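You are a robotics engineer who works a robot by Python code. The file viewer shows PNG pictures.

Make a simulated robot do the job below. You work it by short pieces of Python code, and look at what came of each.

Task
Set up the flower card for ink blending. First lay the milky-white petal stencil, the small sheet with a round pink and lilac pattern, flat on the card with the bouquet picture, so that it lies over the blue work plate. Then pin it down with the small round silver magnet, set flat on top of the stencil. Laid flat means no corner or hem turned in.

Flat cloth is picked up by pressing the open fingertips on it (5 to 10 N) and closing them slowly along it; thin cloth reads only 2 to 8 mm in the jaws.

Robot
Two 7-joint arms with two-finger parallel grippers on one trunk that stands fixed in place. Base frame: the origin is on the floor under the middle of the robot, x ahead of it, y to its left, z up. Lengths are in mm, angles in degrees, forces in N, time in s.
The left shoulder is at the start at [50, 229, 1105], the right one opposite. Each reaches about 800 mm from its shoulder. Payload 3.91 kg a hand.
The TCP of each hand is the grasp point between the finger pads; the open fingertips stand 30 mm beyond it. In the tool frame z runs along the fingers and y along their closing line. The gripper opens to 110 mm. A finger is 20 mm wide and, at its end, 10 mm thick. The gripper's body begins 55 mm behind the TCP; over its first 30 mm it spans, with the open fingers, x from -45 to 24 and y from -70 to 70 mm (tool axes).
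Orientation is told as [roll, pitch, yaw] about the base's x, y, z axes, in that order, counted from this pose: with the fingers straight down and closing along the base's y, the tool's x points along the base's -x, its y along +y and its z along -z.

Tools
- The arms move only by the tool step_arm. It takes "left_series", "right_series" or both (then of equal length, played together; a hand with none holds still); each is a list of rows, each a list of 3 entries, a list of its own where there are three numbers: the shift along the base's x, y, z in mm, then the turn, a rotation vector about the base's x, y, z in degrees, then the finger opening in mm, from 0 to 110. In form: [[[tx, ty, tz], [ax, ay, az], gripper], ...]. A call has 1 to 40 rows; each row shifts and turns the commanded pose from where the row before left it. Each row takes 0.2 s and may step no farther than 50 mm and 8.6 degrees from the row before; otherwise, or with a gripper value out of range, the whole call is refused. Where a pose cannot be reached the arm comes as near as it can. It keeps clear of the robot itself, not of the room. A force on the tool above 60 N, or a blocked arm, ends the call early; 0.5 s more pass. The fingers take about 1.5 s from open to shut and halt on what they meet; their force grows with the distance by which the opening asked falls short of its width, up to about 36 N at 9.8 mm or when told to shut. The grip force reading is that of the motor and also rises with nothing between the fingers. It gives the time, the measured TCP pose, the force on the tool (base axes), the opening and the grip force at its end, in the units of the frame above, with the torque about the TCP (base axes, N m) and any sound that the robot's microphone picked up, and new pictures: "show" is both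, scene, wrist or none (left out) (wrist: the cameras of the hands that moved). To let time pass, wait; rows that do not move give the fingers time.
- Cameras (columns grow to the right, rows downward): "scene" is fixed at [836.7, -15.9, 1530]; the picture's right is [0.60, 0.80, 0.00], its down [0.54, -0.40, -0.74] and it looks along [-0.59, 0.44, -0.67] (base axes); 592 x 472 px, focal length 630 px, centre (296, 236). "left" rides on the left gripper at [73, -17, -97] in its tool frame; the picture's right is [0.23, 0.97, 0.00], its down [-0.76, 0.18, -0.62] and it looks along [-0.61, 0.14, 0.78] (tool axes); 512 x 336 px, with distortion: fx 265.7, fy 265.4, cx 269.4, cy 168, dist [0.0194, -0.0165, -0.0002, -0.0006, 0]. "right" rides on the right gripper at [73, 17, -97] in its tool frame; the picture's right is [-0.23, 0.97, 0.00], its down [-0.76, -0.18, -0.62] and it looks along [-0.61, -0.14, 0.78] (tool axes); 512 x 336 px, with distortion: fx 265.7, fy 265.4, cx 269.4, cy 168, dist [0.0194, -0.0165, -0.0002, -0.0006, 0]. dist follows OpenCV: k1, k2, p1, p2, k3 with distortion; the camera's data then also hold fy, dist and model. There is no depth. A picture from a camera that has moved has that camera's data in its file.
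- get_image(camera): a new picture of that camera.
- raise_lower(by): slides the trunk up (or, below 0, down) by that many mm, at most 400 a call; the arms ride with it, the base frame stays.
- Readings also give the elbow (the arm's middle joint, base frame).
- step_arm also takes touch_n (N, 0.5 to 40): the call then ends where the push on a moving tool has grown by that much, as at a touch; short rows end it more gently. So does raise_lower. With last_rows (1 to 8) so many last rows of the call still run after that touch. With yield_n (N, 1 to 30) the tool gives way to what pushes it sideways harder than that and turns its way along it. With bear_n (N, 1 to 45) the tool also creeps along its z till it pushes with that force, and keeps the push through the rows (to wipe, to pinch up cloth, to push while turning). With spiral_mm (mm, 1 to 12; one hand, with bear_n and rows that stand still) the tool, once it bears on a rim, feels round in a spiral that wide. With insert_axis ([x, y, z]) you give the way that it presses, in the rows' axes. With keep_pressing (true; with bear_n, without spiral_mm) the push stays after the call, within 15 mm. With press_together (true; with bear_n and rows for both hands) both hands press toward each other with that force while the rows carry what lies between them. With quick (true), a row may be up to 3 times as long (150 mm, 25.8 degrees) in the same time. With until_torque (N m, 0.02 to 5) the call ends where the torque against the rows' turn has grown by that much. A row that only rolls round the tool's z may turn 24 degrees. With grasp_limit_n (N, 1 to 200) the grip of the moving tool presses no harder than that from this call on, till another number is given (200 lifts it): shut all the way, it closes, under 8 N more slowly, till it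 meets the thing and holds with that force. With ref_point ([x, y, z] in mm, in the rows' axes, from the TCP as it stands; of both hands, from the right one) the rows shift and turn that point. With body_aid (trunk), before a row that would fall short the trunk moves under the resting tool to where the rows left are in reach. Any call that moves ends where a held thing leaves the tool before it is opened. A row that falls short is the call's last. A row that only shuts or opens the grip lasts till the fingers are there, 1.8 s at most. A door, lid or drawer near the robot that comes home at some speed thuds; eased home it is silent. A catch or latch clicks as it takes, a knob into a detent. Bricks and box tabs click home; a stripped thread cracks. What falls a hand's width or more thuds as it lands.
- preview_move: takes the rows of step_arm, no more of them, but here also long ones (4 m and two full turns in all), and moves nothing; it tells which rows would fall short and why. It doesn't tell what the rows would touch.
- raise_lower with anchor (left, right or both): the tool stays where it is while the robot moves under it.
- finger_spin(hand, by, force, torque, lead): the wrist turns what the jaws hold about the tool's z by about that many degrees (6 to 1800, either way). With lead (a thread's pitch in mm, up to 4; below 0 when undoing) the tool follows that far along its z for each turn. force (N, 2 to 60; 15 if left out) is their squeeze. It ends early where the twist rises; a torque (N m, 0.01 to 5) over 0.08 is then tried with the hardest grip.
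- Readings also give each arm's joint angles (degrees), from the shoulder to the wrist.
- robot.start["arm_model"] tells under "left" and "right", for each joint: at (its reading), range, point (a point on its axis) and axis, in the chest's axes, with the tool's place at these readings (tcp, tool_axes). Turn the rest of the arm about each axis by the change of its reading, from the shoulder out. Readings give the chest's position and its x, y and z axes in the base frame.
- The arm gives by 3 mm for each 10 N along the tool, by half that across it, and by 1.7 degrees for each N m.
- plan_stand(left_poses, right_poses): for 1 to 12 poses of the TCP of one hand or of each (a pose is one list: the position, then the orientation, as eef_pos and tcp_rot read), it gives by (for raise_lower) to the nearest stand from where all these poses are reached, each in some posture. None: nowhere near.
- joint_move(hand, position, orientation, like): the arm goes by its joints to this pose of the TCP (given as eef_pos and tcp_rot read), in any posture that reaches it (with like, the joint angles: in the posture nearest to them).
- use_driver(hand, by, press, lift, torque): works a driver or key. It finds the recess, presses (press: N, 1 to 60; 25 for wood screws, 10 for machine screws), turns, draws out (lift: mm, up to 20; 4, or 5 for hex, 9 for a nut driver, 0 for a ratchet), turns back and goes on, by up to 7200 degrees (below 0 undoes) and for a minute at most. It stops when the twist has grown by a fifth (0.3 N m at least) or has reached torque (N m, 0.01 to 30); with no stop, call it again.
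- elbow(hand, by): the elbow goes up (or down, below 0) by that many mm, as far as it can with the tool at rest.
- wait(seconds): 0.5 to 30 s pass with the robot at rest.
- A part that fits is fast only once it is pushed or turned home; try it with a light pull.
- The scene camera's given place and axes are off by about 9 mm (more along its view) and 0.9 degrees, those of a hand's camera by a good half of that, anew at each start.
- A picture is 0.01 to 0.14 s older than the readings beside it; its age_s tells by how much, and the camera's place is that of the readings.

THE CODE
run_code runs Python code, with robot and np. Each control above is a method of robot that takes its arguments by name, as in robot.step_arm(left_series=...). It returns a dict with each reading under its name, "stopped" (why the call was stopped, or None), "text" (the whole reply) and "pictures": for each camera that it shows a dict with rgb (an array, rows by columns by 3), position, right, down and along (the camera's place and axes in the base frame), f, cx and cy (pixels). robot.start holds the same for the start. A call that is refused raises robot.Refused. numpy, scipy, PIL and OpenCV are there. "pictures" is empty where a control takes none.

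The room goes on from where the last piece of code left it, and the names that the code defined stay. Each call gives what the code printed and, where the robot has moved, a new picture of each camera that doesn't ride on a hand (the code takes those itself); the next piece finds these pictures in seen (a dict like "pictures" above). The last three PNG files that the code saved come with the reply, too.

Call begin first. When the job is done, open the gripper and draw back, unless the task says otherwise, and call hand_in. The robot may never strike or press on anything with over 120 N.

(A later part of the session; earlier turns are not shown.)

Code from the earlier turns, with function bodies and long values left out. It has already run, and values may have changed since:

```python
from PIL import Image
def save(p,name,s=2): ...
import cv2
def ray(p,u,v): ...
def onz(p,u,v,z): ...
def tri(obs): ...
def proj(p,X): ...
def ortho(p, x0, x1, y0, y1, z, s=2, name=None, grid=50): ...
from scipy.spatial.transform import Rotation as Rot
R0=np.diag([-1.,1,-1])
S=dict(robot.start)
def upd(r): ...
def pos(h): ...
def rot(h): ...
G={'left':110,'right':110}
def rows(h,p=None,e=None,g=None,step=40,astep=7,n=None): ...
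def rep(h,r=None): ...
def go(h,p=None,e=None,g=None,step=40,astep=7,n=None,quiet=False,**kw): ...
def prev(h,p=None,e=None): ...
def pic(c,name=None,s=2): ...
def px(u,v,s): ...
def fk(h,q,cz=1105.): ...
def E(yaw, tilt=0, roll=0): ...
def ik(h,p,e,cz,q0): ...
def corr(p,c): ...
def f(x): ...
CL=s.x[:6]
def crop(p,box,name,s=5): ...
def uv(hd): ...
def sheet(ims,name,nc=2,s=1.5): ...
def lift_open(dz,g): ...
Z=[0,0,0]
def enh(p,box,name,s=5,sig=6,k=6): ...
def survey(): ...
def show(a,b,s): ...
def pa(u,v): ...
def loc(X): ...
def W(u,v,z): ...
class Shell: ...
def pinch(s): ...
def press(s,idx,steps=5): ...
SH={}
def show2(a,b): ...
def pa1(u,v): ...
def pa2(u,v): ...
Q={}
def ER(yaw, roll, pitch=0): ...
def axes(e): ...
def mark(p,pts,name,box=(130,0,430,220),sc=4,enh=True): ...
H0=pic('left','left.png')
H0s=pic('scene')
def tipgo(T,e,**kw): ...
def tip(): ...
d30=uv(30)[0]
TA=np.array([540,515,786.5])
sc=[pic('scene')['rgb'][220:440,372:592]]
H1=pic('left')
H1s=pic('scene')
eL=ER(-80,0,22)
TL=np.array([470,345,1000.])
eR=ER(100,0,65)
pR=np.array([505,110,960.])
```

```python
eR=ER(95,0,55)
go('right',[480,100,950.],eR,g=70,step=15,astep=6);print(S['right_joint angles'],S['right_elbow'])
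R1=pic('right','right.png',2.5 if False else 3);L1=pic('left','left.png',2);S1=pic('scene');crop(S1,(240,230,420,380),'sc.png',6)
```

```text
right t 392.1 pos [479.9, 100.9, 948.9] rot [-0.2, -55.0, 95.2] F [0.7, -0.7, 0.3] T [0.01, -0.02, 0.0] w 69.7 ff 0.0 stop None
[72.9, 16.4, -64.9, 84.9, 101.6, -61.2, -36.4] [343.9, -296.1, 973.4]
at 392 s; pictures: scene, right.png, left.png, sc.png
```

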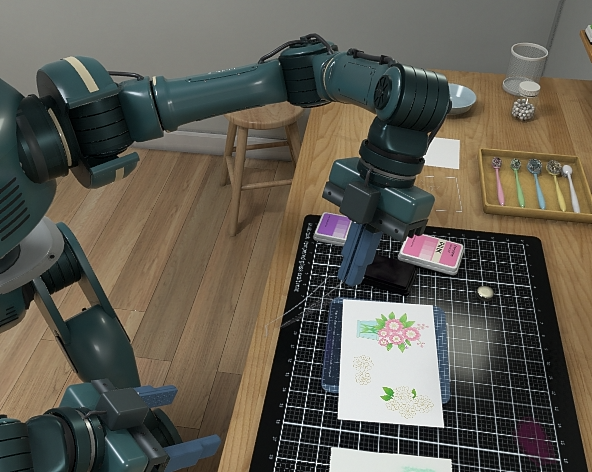

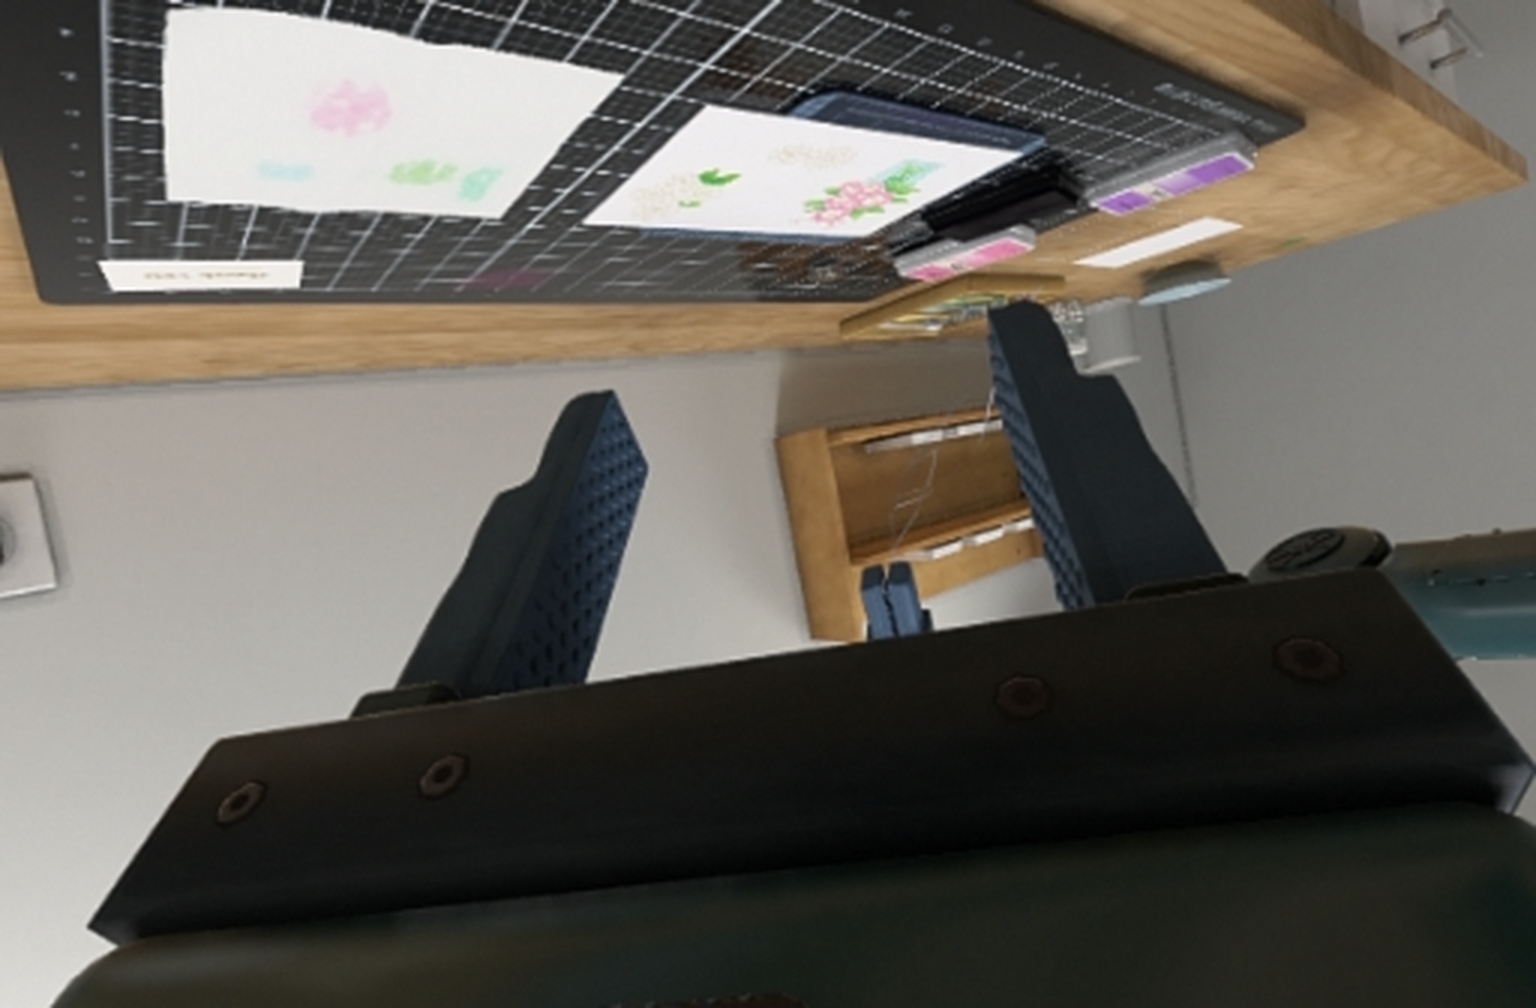

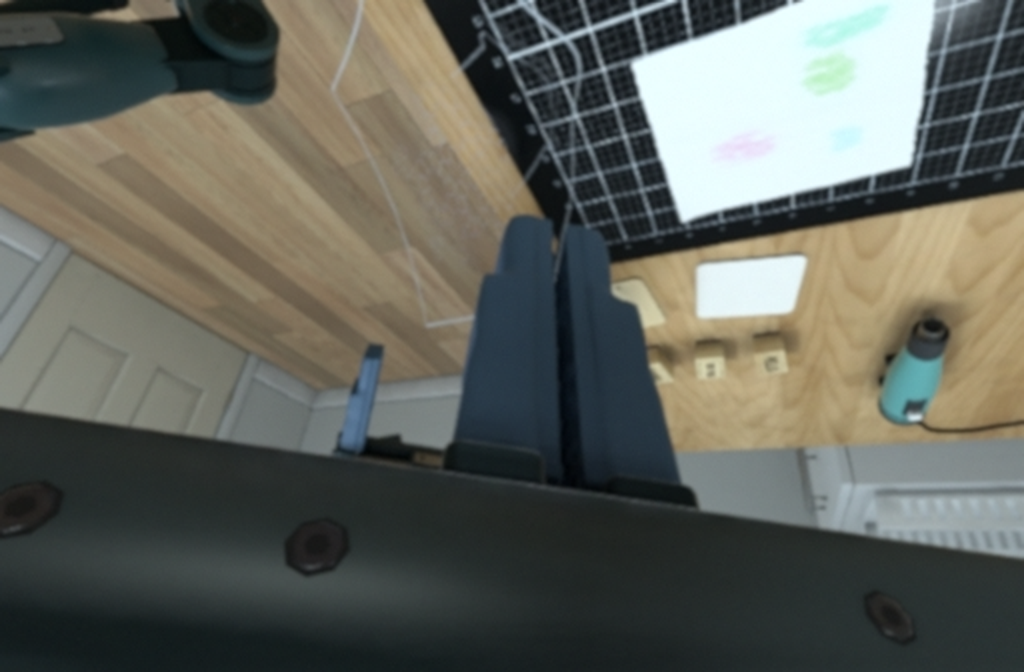

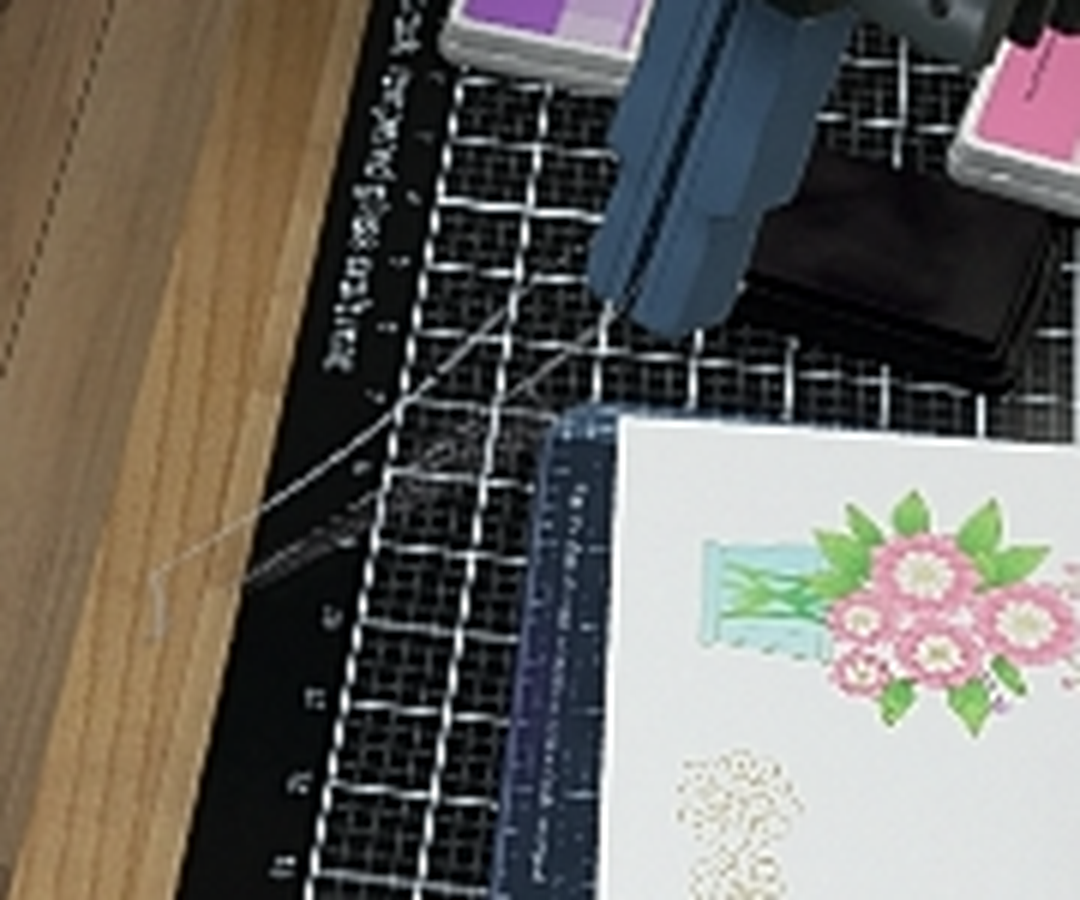

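```python
CLp=corr(L1,CL);Rl=axes(S['left_tcp_rot']);pl=pos('left')
def sph(p,u,v,c,r):
    o,d=ray(p,u,v);b=d@(c-o);disc=b*b-((c-o)@(c-o)-r*r);return o+d*(b+np.sqrt(disc))
cNR=pl+Rl@[0,0,8.]
for nme,a,r_ in [('FR',(427,325),138),('FL',(333,90),171),('ridge',(580,70),53)]:
    try:
        X=sph(CLp,*px(*a,2),cNR,r_);Q[nme]=X
        print(nme,X,'tool',Rl.T@(X-pl),'scene px',(proj(S1,X)[0]-[240,230]+.5)*6,'right px',(proj(R1,X)[0]+.5)*3)
    except Exception as ex: print(ex)
print('tip scene',(proj(S1,tip())[0]-[240,230]+.5)*6,'right',(proj(R1,tip())[0]+.5)*3,np.linalg.norm(Q['FR']-Q['FL']))
```

```text
FR [457.12 227.46 964.56] tool [-91.21 -32.83 106.22] scene px [163.53 653.34] right px [906.58 509.54]
FL [392.22 272.32 891.19] tool [-12.4  -89.11 153.42] scene px [172.46 578.58] right px [1041.19  264.77]
ridge [462.33 377.12 975.15] tool [40.74 -1.48 41.87] scene px [779.53 287.04] right px [877.06 512.93]
tip scene [689.24 287.26] right [874.68 576.85] 107.7358171553413
at 392 s; pictures: none, as the robot has not moved
```

```python
import copy
from scipy.spatial import Delaunay
def bary(s,pts,alt=True):
    Wm=np.zeros((len(pts),len(s.X0)));du=139/(s.nu-1);dv=107/(s.nv-1)
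    for k,(u,v) in enumerate(pts):
        fi=np.clip(u/du,0,s.nu-1.0001);fj=np.clip((v+53.5)/dv,0,s.nv-1.0001);i,j=int(fi),int(fj);a,b=fi-i,fj-j
        A,B_,C,D=i*s.nv+j,(i+1)*s.nv+j,(i+1)*s.nv+j+1,i*s.nv+j+1
        if (i+j)%2==0:
            w={A:1-a-b,B_:a,D:b} if a+b<=1 else {B_:1-b,D:1-a,C:a+b-1}
        else:
            w={A:1-a,B_:a-b,C:b} if a>=b else {A:1-b,D:b-a,C:a}
        for q,x in w.items(): Wm[k,q]=x
    return Wm
def centre_bend(s,u0,phi,stop=4.):
    pts=np.array([(u,v) for u in np.linspace(max(u0-10,0),u0+10,3) for v in np.linspace(-53.5,-stop,6)]);Wm=bary(s,pts)
    s.X=s.X0.copy()+[0,0,.1]
    for a in np.radians(np.linspace(0,phi,7)):
        r=-pts[:,1];h=max(0,(10*np.cos(np.radians(phi))+2.5-stop*np.sin(np.radians(phi))))*a/np.radians(phi)
        tg=np.stack([pts[:,0],-r*np.cos(a),h+r*np.sin(a)],1);n=np.array([0,np.sin(a),np.cos(a)])
        def ext(X):
            d=Wm@X-tg;dn=d@n;f=2*dn[:,None]*n+.05*d
            return (dn*dn).sum()+.025*(d*d).sum(),Wm.T@f
        s.solve(ext,it=500)
def relax(s):
    s.X=s.X0.copy();s.X[:,2]=.15*(53.5-np.abs(s.X0[:,1]));s.solve(it=2500);s.solve(it=2500)
def crest(s):
    c=s.nv//2;o=[]
    for i in range(s.nu-1):
        k=np.where((s.H[:,0]==i*s.nv+c)&(s.H[:,1]==(i+1)*s.nv+c))[0][0];o.append(int(np.degrees(s.r[k])))
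    return o
for nv,nu in [(7,8),(9,11)]:
    s=Shell(nv,nu,42);pinch(s);press(s,np.array([nv//2+k*nv for k in range(3)]));relax(s)
    print(nv,'rest',crest(s),'near',s.zmap()[0],'centre',s.zmap(20)[:,nv//2]);SH[nv]=s
    for u0,phi in [(10,55),(25,50),(25,60),(40,55),(40,70)]:
        t=copy.deepcopy(s);centre_bend(t,u0,phi);relax(t)
        print('  ',u0,phi,'rest',crest(t),'near',t.zmap()[0],'centre',t.zmap(20)[:,nv//2],'max',t.X[:,2].max().round(1),'mean',t.X[:,2].mean().round(1))
```

```text
7 rest [43, 43, 59, 59, 24, 24, 0] near [ 2  8 14 20 14  8  2] centre [20 19 18 17 16 15 13 12]
   10 55 rest [6, 6, 45, 45, 24, 24, 0] near [ 3  6  9 12  9  6  3] centre [12 11 11 11 11 10 10  9] max 11.6 mean 5.1
   25 50 rest [13, 13, 44, 44, 24, 24, 0] near [ 2  6  9 13  9  6  2] centre [13 12 12 11 11 10 10  9] max 12.6 mean 5.1
   25 60 rest [-2, -2, 37, 37, 24, 24, 0] near [1 4 6 7 6 4 1] centre [7 7 8 8 8 9 9 9] max 8.9 mean 3.9
   40 55 rest [5, 5, 10, 10, 24, 24, 0] near [0 1 2 3 2 1 0] centre [3 4 4 4 5 5 5 5] max 5.5 mean 2.0
   40 70 rest [-20, -20, -11, -11, 24, 24, 0] near [3 3 2 0 2 3 3] centre [0 0 0 0 1 1 1 1] max 2.9 mean 1.0
9 rest [42, 43, 43, 40, 40, 7, 7, 0, 0, 0] near [ 0  1  4  8 13  8  4  1  0] centre [13 12 12 11 11 10  9  8  7  6  5]
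   10 55 rest [11, 34, 34, 40, 40, 7, 7, 0, 0, 0] near [ 1  2  5  8 10  8  5  2  1] centre [10 10  9  9  8  8  7  7  6  5  4] max 10.0 mean 3.3
   25 50 rest [40, 21, 21, 40, 40, 7, 7, 0, 0, 0] near [ 0  0  3  6 10  6  3  0  0] centre [10  9  9  8  8  8  7  6  5  5  4] max 9.6 mean 3.1
   25 60 rest [11, 5, 5, 34, 34, 7, 7, 0, 0, 0] near [1 0 2 4 5 4 2 0 1] centre [5 5 4 4 4 4 4 3 3 2 2] max 5.0 mean 1.5
   40 55 rest [42, 15, 15, 17, 17, 7, 7, 0, 0, 0] near [0 0 2 4 7 4 2 0 0] centre [7 7 6 6 6 5 5 4 3 3 2] max 6.9 mean 1.9
   40 70 rest [3, -11, -11, -7, -7, 7, 7, 0, 0, 0] near [2 0 0 0 0 0 0 0 2] centre [0 0 0 0 0 0 0 0 0 0 0] max 1.7 mean 0.4
at 392 s; pictures: none, as the robot has not moved
```

```python
def nrm(a): return a/np.linalg.norm(a)
def toE(R): return list(Rot.from_matrix(R@R0).as_euler('xyz',degrees=True))
u_=nrm(Q['FR']-cNR);v_=Q['FL']-Q['FR'];v_=nrm(v_-u_*(v_@u_));Fs=np.array([u_,v_,np.cross(u_,v_)]).T
h_=uv(-80)[0];a=np.radians(15)
ud=h_*np.cos(a)+np.array([0,0,-np.sin(a)]);vd=-h_*np.sin(a)+np.array([0,0,-np.cos(a)]);Fd=np.array([ud,vd,np.cross(ud,vd)]).T
dR=Fd@Fs.T;Rn=dR@Rl;eL=toE(Rn);FRd=np.array([495,225,950.])
pn=FRd-dR@(Q['FR']-pl);print(eL,pn,Fd[:,2])
print(ik('left',pn,eL,1055,S['left_joint angles']))
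prev('left',pn,eL)
zr=nrm(-ud+vd);yr=-Fd[:,2];Rr=np.array([np.cross(yr,zr),yr,zr]).T;eR=toE(Rr);print(eR)
pr=FRd+zr*(-5);print(ik('right',pr,eR,1055,S['right_joint angles']));prev('right',pr,eR)
```

```text
[np.float64(42.04885252285074), np.float64(-30.398629754974618), np.float64(-98.09635685149257)] [466.97 360.   990.84] [0.98 0.17 0.  ]
(array([ 39.62,  90.08, -28.86, 111.34, 109.35, -51.93, -68.62]), np.float64(0.00011766994506621139), array([  69.34,  539.  , 1059.03]))
every row is in reach
[np.float64(6.3611093629270335e-15), np.float64(-59.99999999999999), np.float64(100.00000000000001)]
(array([ 76.54,  -5.73, -66.76,  57.18, 108.08, -59.02, -50.51]), np.float64(0.00030839126575800906), array([ 350.01, -179.82,  991.3 ]))
every row is in reach
at 392 s; pictures: scene
```

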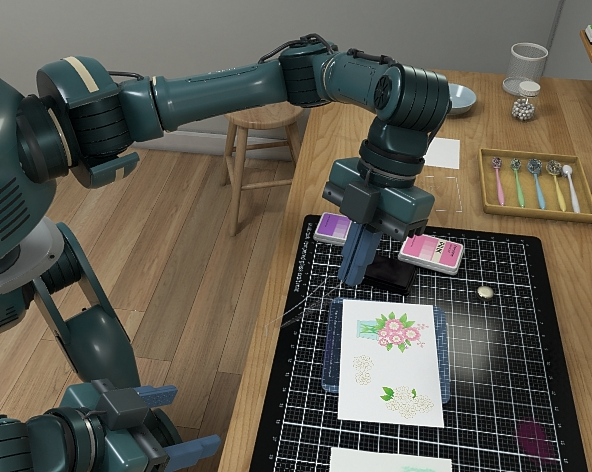

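```python
go('left',pn,eL,step=6,astep=3)
go('right',pr-zr*45,eR,g=50,step=8,astep=3)
R1=pic('right');L1=pic('left');S1=pic('scene')
def markc(p,pts,box,sc,c=None,k=3):
    g=p['rgb'].astype(np.float32).mean(2);d=g-cv2.GaussianBlur(g,(0,0),2.5)
    o=np.clip(p['rgb'].astype(np.float32)*.9+k*np.clip(d,-12,12)[...,None],0,255).astype(np.uint8)
    im=Image.fromarray(o).crop(box);a=np.array(im.resize((im.width*sc,im.height*sc),Image.BICUBIC))
    for X in pts:
        q=(proj(corr(p,c) if c is not None else p,X)[0]-box[:2]+.5)*sc;cv2.drawMarker(a,(int(q[0]),int(q[1])),(255,0,0),cv2.MARKER_CROSS,10,1)
    return a
pts=[FRd,FRd+107*vd,FRd-138*ud]
Image.fromarray(np.hstack([markc(R1,pts,(130,0,390,240),3),markc(L1,pts,(130,0,390,240),3,CL)])).save('e.png')
```

```text
left t 395.1 pos [465.8, 359.3, 988.2] rot [42.0, -30.2, -98.5] F [-0.3, 0.5, -0.8] T [0.0, 0.0, 0.0] w 1.5 ff 14.2 stop None
right t 398.1 pos [502.0, 182.3, 977.1] rot [-0.2, -60.0, 100.4] F [0.7, 0.0, 0.4] T [-0.02, 0.0, 0.03] w 50.1 ff 0.0 stop None
at 398 s; pictures: scene, e.png
```

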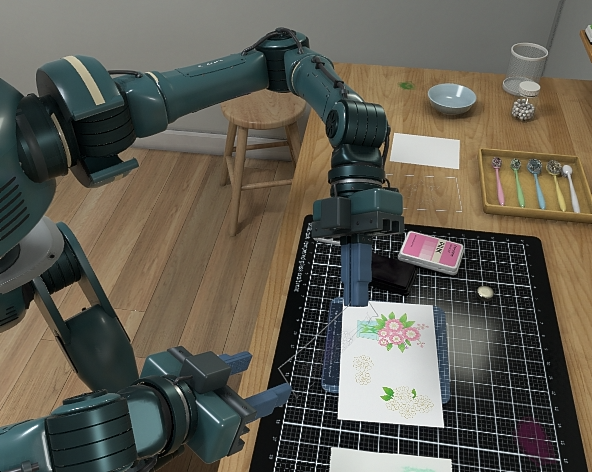

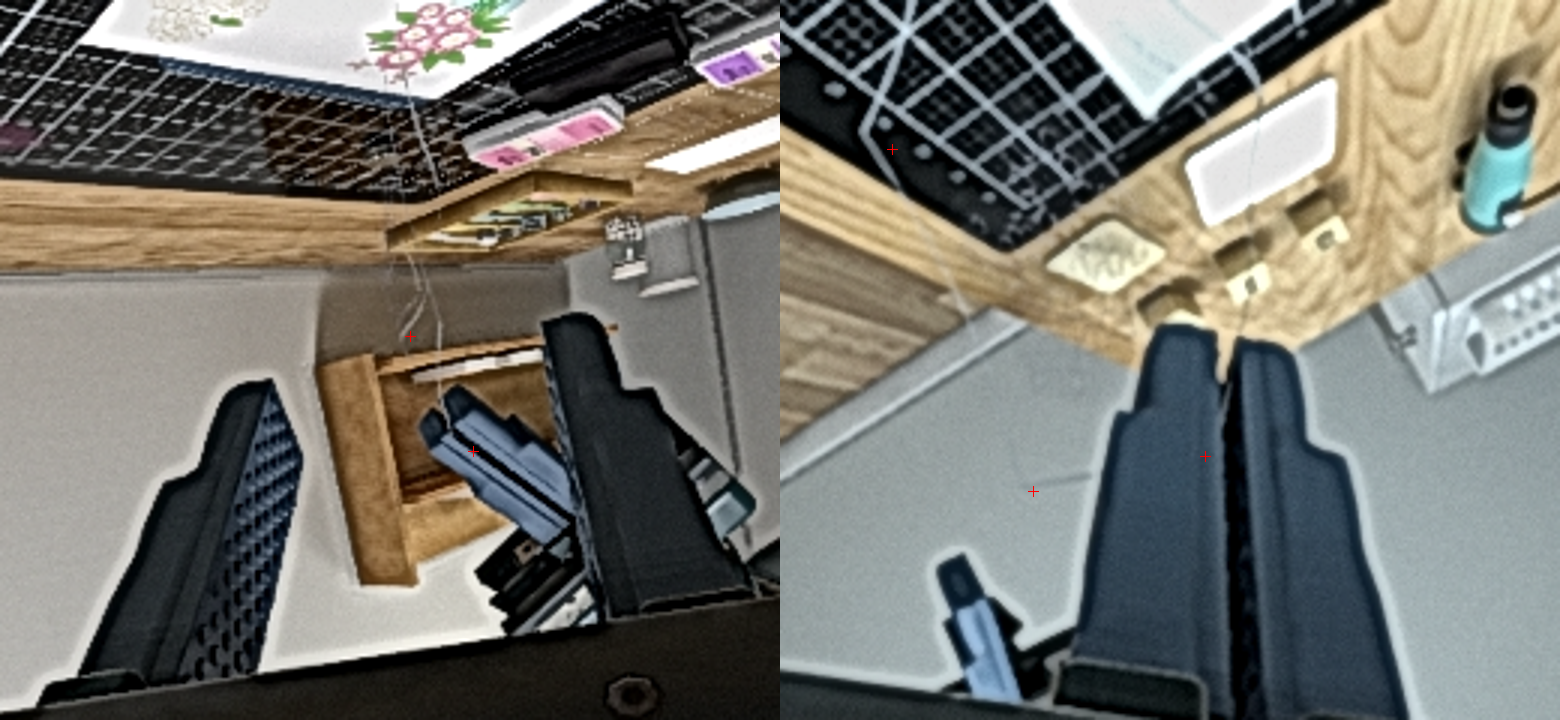

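```python
go('right',pr+4.5*yr-25*zr,eR,n=6)
go('right',pr+4.5*yr+2*zr,eR,n=8,g=30)
upd(robot.wait(seconds=.5))
R1=pic('right');L1=pic('left');S1=pic('scene')
Image.fromarray(np.hstack([markc(R1,[],(170,30,370,230),4),markc(S1,[],(220,270,420,470),4)])).save('e.png')
```

```text
right t 399.9 pos [496.2, 199.1, 964.9] rot [-0.1, -59.8, 100.2] F [0.3, 0.2, -0.5] T [0.04, 0.0, -0.01] w 50.1 ff 0.1 stop None
right t 402.0 pos [491.0, 222.0, 950.8] rot [-0.1, -59.8, 100.3] F [-0.4, -0.2, -0.8] T [0.01, -0.02, 0.01] w 30.1 ff 0.0 stop None
at 402 s; pictures: scene, e.png
```

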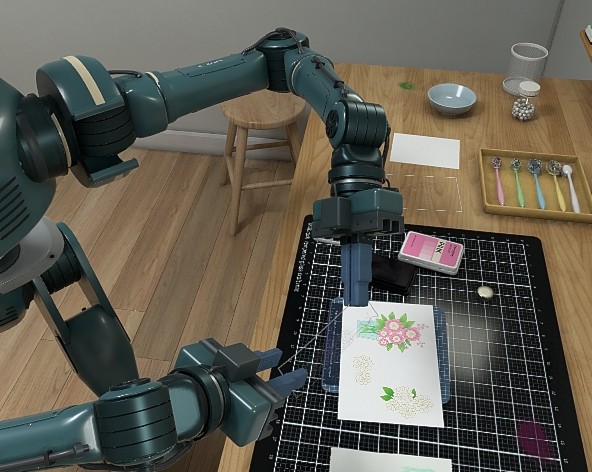

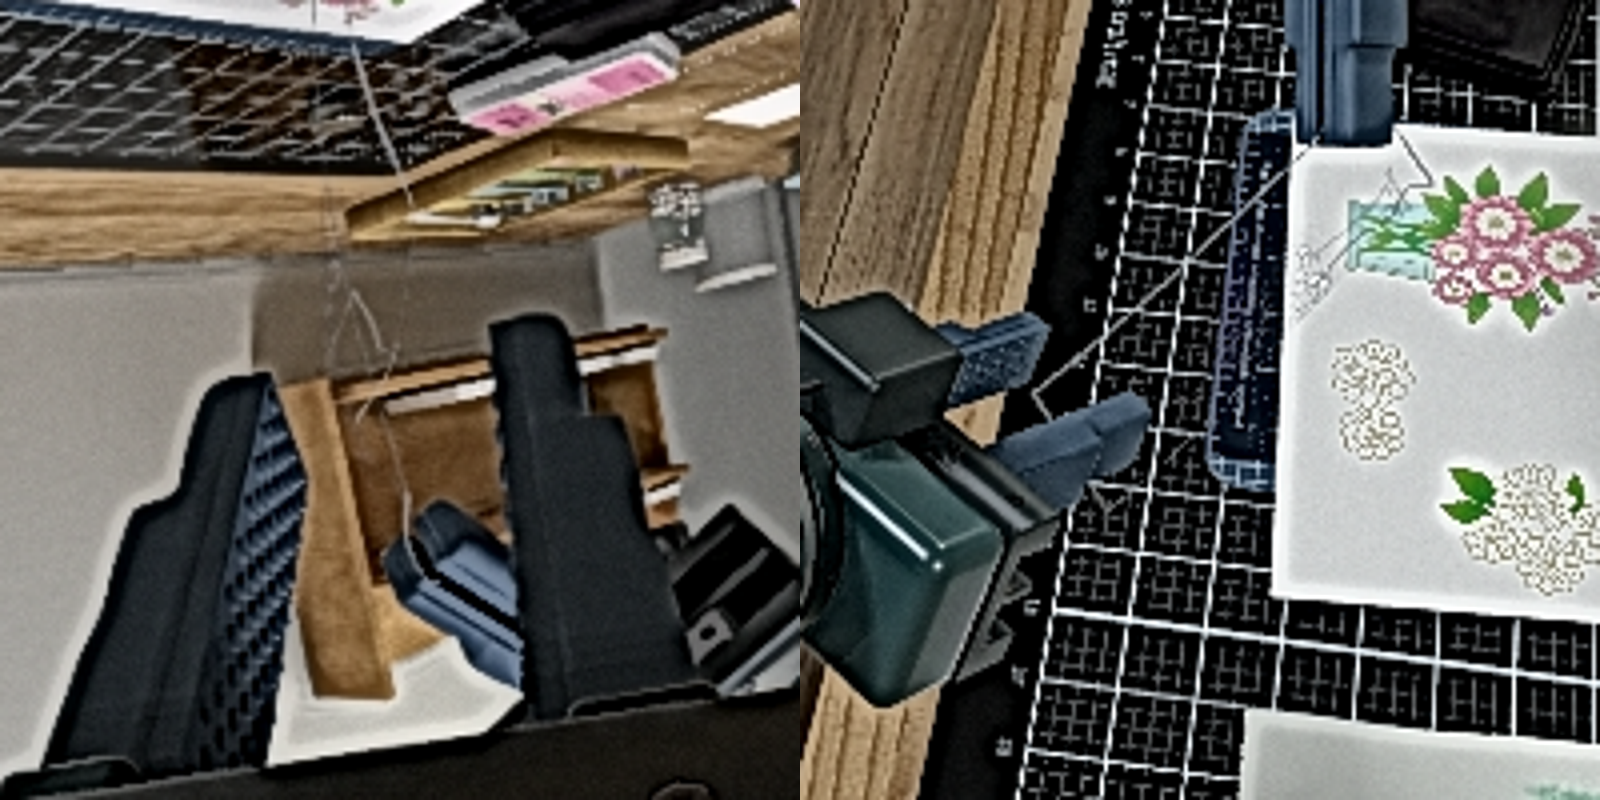

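```python
r=upd(robot.step_arm(right_series=[[Z,Z,w] for w in (24,18,12,6,0,0,0,0,0,0)],grasp_limit_n=15));G['right']=0;rep('right')
if 0.8<S['right_width']<4 and S['right_finger_force']>8:
    r=upd(robot.step_arm(left_series=[[Z,Z,w] for w in (6,12,18,24,30,36,36)]));G['left']=36;rep('left')
    go('left',pos('left')-40*axes(S['left_tcp_rot'])[:,2],n=8)
rep('right')
R1=pic('right');L1=pic('left');S1=pic('scene')
Image.fromarray(np.hstack([markc(L1,[],(170,0,370,200),4),markc(S1,[],(220,230,420,430),4)])).save('e.png')
```

```text
right t 405.2 pos [491.4, 222.2, 950.7] rot [0.6, -60.3, 99.6] F [0.2, 0.2, -0.1] T [0.0, 0.02, -0.04] w 1.6 ff 14.7 stop None
left t 408.6 pos [467.0, 359.0, 990.4] rot [41.8, -30.2, -98.4] F [0.4, -0.1, 0.1] T [-0.01, 0.02, 0.01] w 35.8 ff 0.0 stop None
left t 410.5 pos [443.6, 379.5, 1015.2] rot [41.8, -30.2, -98.4] F [-1.1, -0.7, 0.5] T [0.02, -0.01, 0.03] w 35.8 ff 0.0 stop None
right t 410.5 pos [491.3, 222.1, 950.7] rot [0.6, -60.3, 99.6] F [0.4, 0.5, 1.1] T [-0.04, -0.04, 0.02] w 1.6 ff 14.8 stop None
at 411 s; pictures: scene, e.png
```

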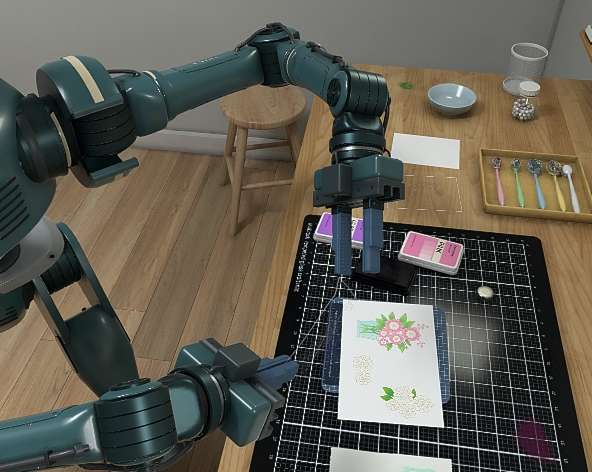

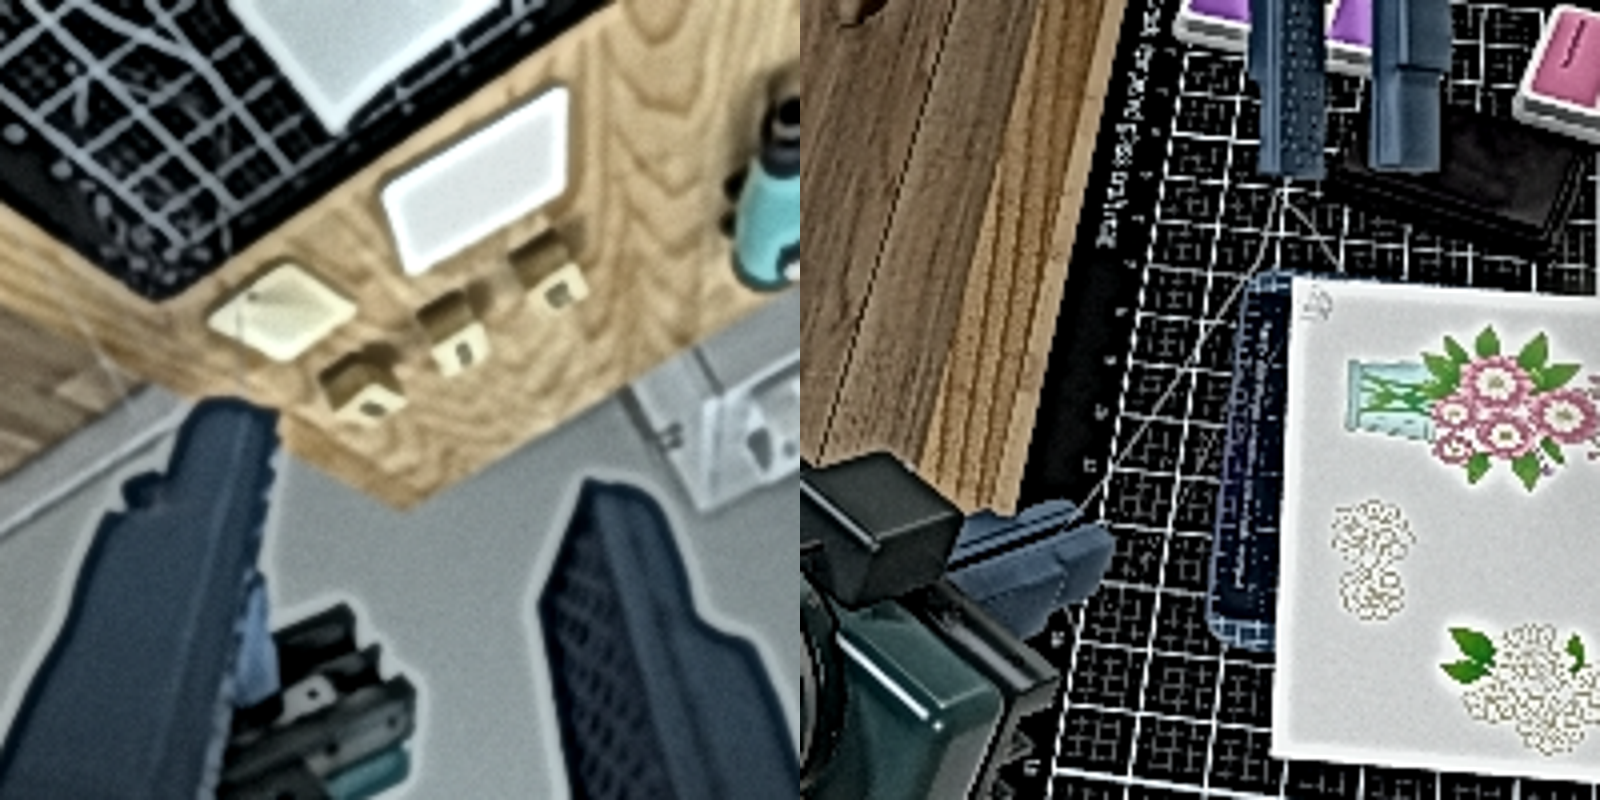

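```python
nd=Fd[:,2];Rg=np.array([-ud,nd,vd]).T;eG=toE(Rg);print(eG)
NRe=FRd-138*ud-20*nd
go('left',pos('left')+[0,0,30],n=3)
tipgo(NRe-5*ud-25*vd-35*nd,eG,g=90,step=8,astep=4);La=pic('left')
tipgo(NRe-5*ud-25*vd+35*nd,eG,step=10,astep=4);Lb=pic('left');print(S['left_joint angles'])
bx=(140,0,400,220)
Image.fromarray(np.hstack([markc(La,[NRe,NRe+100*vd],bx,3,CL),markc(Lb,[NRe,NRe+100*vd],bx,3,CL)])).save('e.png')
```

```text
[np.float64(-6.3611093629270335e-15), np.float64(15.000000000000009), np.float64(-79.99999999999999)]
left t 411.8 pos [441.6, 378.3, 1044.5] rot [41.8, -30.2, -98.4] F [-0.2, -0.5, 0.5] T [0.01, -0.03, -0.02] w 35.8 ff 0.1 stop None
left t 415.4 pos [418.8, 337.6, 1040.3] rot [0.1, 15.2, -79.8] F [0.1, -0.1, -0.5] T [-0.07, 0.0, 0.01] w 90.1 ff 0.1 stop None
left t 417.3 pos [490.5, 347.9, 1040.0] rot [0.1, 15.1, -79.8] F [-0.2, -0.1, -0.4] T [0.01, 0.0, -0.01] w 90.1 ff 0.0 stop None
[125.9, 47.0, -113.5, 82.7, 101.4, -106.6, -50.1]
at 417 s; pictures: scene, e.png
```

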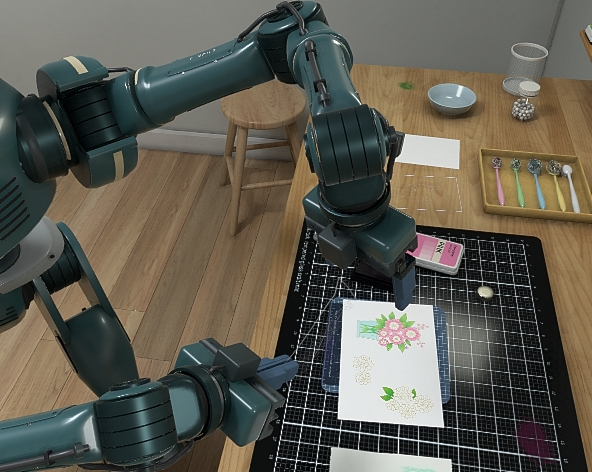

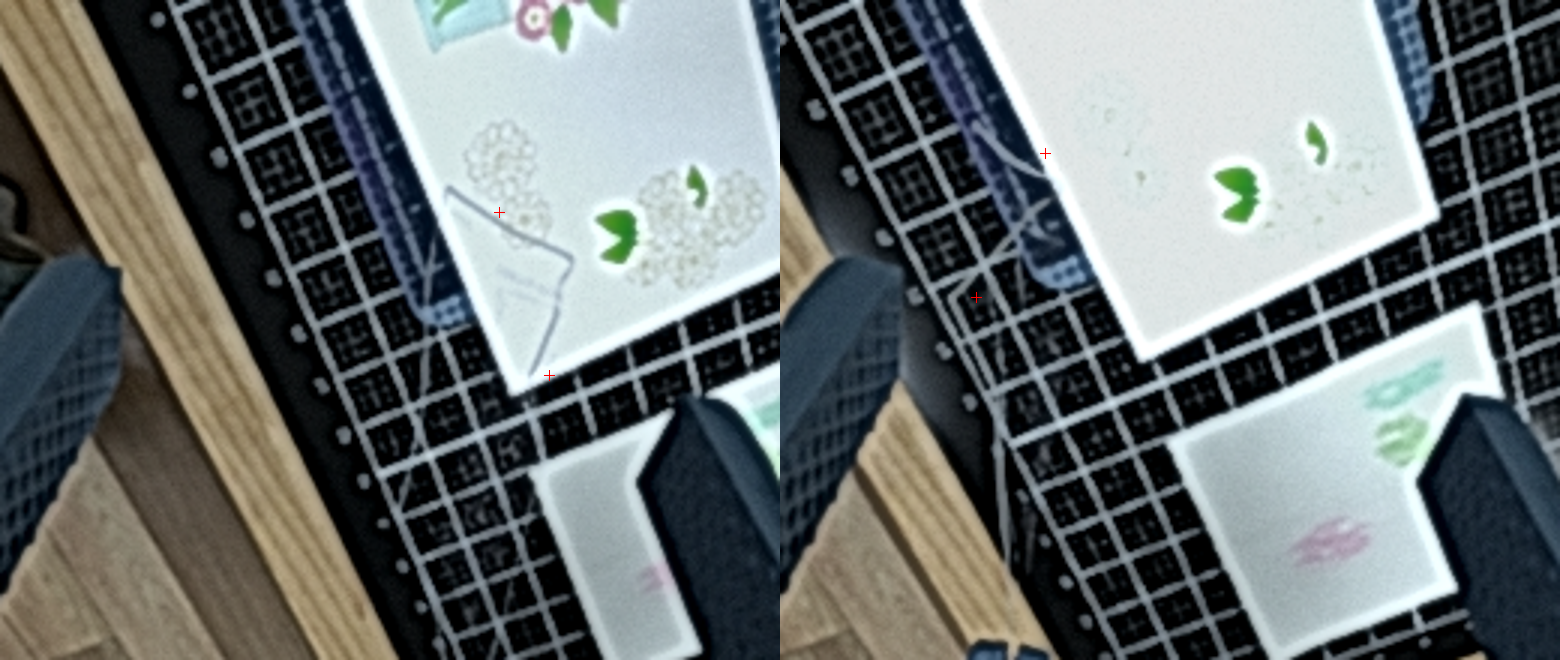

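```python
Ca,Cb=corr(La,CL),corr(Lb,CL)
def pb1(u,v): x,y=px(u,v,3);return x+140,y
def pb2(u,v): x,y=px(u-780,v,3);return x+140,y
for nme,a,b in [('NL',(447,188),(975,122)),('ridge',(572,262),(1068,184)),('NR',(524,385),(952,295))]:
    X,e=tri([(Ca,*pb1(*a)),(Cb,*pb2(*b))]);Q[nme]=X;print(nme,X,'sheet(u,v,n)',Fd.T@(X-FRd),np.round(e,1))
print(np.linalg.norm(Q['NR']-Q['ridge']),np.linalg.norm(Q['NL']-Q['ridge']),np.linalg.norm(Q['NL']-Q['NR']))
Image.fromarray(np.hstack([markc(La,[],(260,50,360,150),7,None,2),markc(Lb,[],(180,20,280,120),7,None,2)])).save('e.png')
```

```text
NL [429.   378.06 900.03] sheet(u,v,n) [-143.74   90.25  -38.42] [0.2 0.2]
ridge [459.14 374.95 941.37] sheet(u,v,n) [-146.42   48.16   -9.28] [0.9 0.9]
NR [448.03 350.18 985.83] sheet(u,v,n) [-136.23   -0.59  -24.52] [1.3 1.3]
52.08845954956663 51.25788991210419 92.19912200438415
at 417 s; pictures: e.png
```

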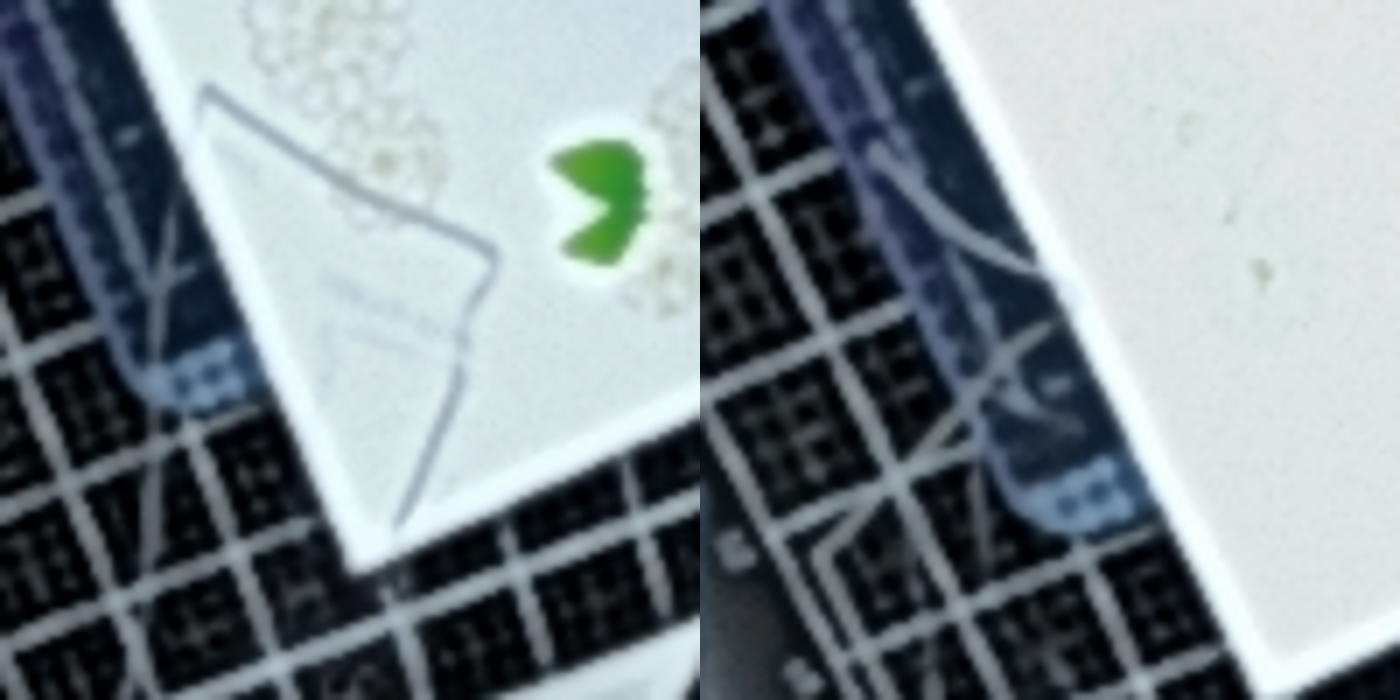

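```python
rd=Fd@nrm(np.array([.994,.036,.1]));zf=Fd@nrm(np.array([-.054,.976,.178]));zf=nrm(zf-rd*(zf@rd))
Rg=np.array([-rd,np.cross(zf,-rd),zf]).T;eG=toE(Rg);print(eG)
Tg=FRd+Fd@np.array([-111,49.3,-5.5])-3.3*zf
print(ik('left',Tg-30*zf,eG,1055,S['left_joint angles']));prev('left',Tg-30*zf,eG)
tipgo(Tg-70*zf,eG,g=36,step=8,astep=3)
tipgo(Tg,eG,step=6,touch_n=3)
La=pic('left');S1=pic('scene')
Image.fromarray(np.hstack([markc(La,[Q['NR'],Q['ridge'],Q['NL']],(170,0,370,200),4,CL),markc(S1,[],(240,220,440,420),4)])).save('e.png')
```

```text
[np.float64(12.137221086939023), np.float64(16.985941527950136), np.float64(-73.99609320059935)]
(array([ 116.99,   55.67, -108.91,  105.22,   86.6 ,  -98.97,  -30.23]), np.float64(0.00022100629911084662), array([ 222.59,  474.35, 1135.66]))
every row is in reach
left t 419.2 pos [455.1, 308.3, 1028.6] rot [12.4, 16.5, -73.9] F [-0.8, 0.5, 0.2] T [0.01, -0.03, 0.01] w 58.1 ff 0.2 stop None
left t 422.7 pos [464.2, 330.8, 961.4] rot [11.8, 17.1, -74.1] F [-1.0, -0.1, -0.2] T [0.0, -0.02, 0.03] w 35.7 ff 0.1 stop None
at 423 s; pictures: scene, e.png
```

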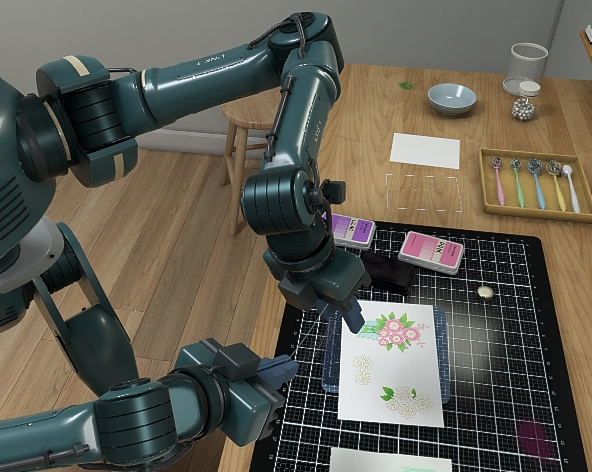

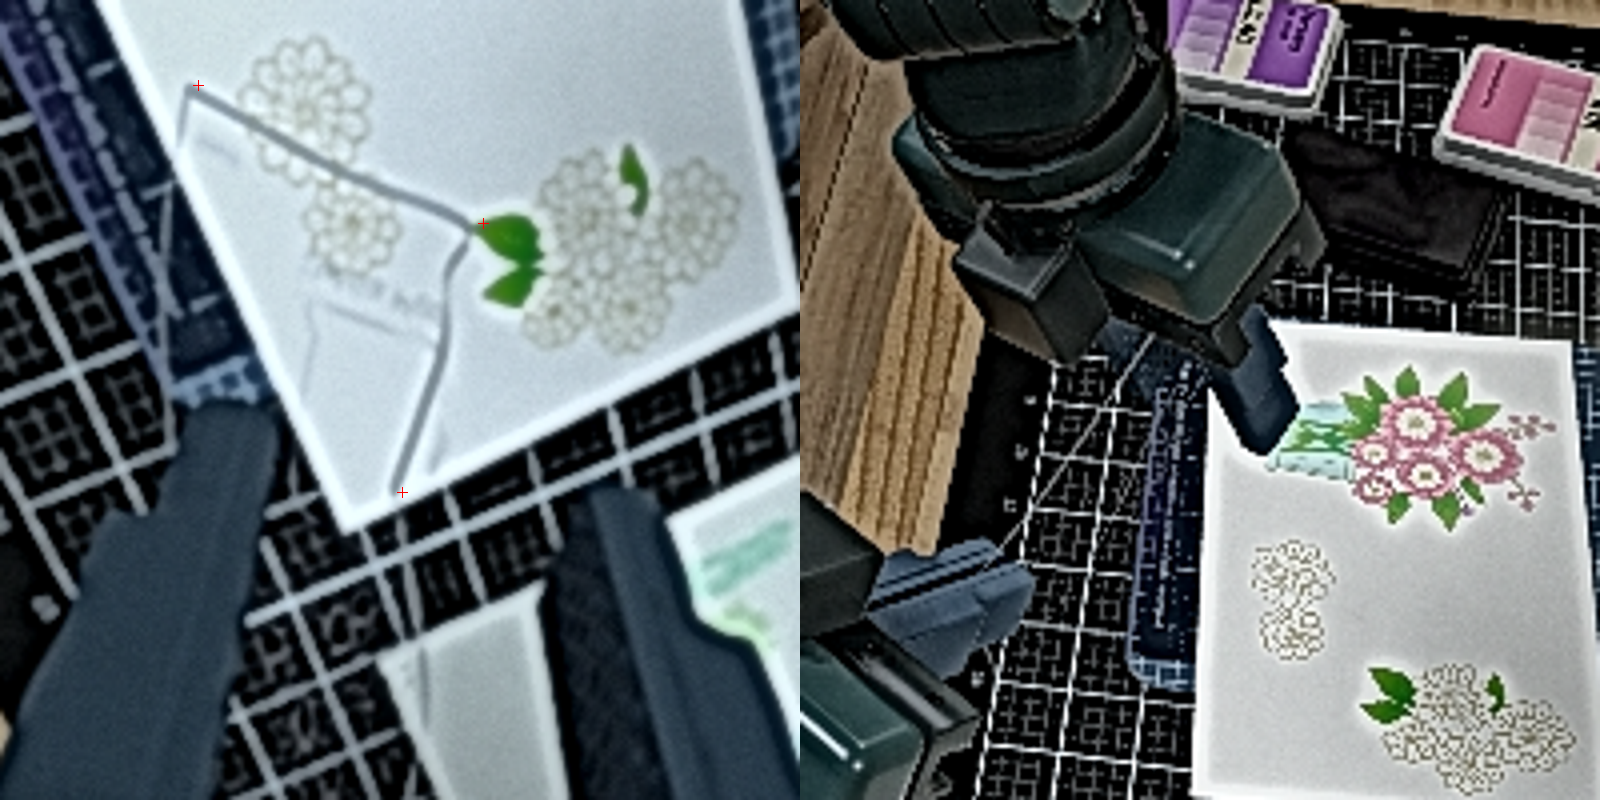

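```python
r=upd(robot.step_arm(left_series=[[Z,Z,w] for w in (30,24,18,12,6,0,0,0,0,0,0)],grasp_limit_n=15));G['left']=0;rep('left')
if 0.8<S['left_width']<4 and S['left_finger_force']>8:
    r=upd(robot.step_arm(right_series=[[Z,Z,w] for w in (8,16,24,32,40,40)]));G['right']=40
    go('right',pos('right')-60*axes(S['right_tcp_rot'])[:,2],n=8)
    go('right',[480,90,985],n=8)
    dps=uv(60)[0];TA=np.array([545,535,786.5])
    e0=ER(-30,65);print(ik('left',TA+45*dps+[0,0,52]-30*axes(e0)[:,2],e0,1055,S['left_joint angles']))
    tipgo(TA+[0,0,130],ER(-30,30),step=10,astep=4)
    tipgo(TA+45*dps+[0,0,75],e0,step=8,astep=3);print(S['left_joint angles'],S['left_elbow'])
K0=pic('left');S1=pic('scene')
Image.fromarray(np.hstack([markc(K0,[],(170,0,370,200),4,CL),markc(S1,[],(392,240,592,440),4)])).save('e.png')
```

```text
left t 426.3 pos [464.5, 331.5, 961.0] rot [11.8, 17.1, -74.1] F [0.2, -0.9, 0.8] T [0.0, 0.01, -0.01] w 1.5 ff 14.1 stop None
right t 430.8 pos [502.2, 170.8, 981.3] rot [0.6, -60.3, 99.6] F [0.4, 0.4, 0.2] T [0.01, 0.0, 0.02] w 39.9 ff 0.1 stop None
right t 432.8 pos [479.3, 88.2, 984.1] rot [0.6, -60.3, 99.6] F [-0.1, 0.0, -0.4] T [0.04, -0.01, 0.03] w 39.9 ff 0.0 stop None
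(array([ 51.87,  61.77, -59.71,  87.45,   7.73, -80.44,   1.  ]), np.float64(0.00011260880688901793), array([183.48, 493.98, 963.03]))
left t 437.3 pos [537.7, 523.2, 942.2] rot [30.1, 0.1, -30.3] F [-0.1, 0.5, 0.3] T [-0.01, -0.03, 0.01] w 1.5 ff 14.7 stop None
left t 440.1 pos [556.5, 551.8, 875.2] rot [65.0, 0.0, -30.2] F [-0.7, 0.6, -0.3] T [-0.01, -0.01, -0.04] w 1.5 ff 14.8 stop None
[102.9, 61.6, -126.2, 88.9, 28.0, -74.4, 20.3] [210.9, 494.0, 1078.2]
at 440 s; pictures: scene, e.png
```

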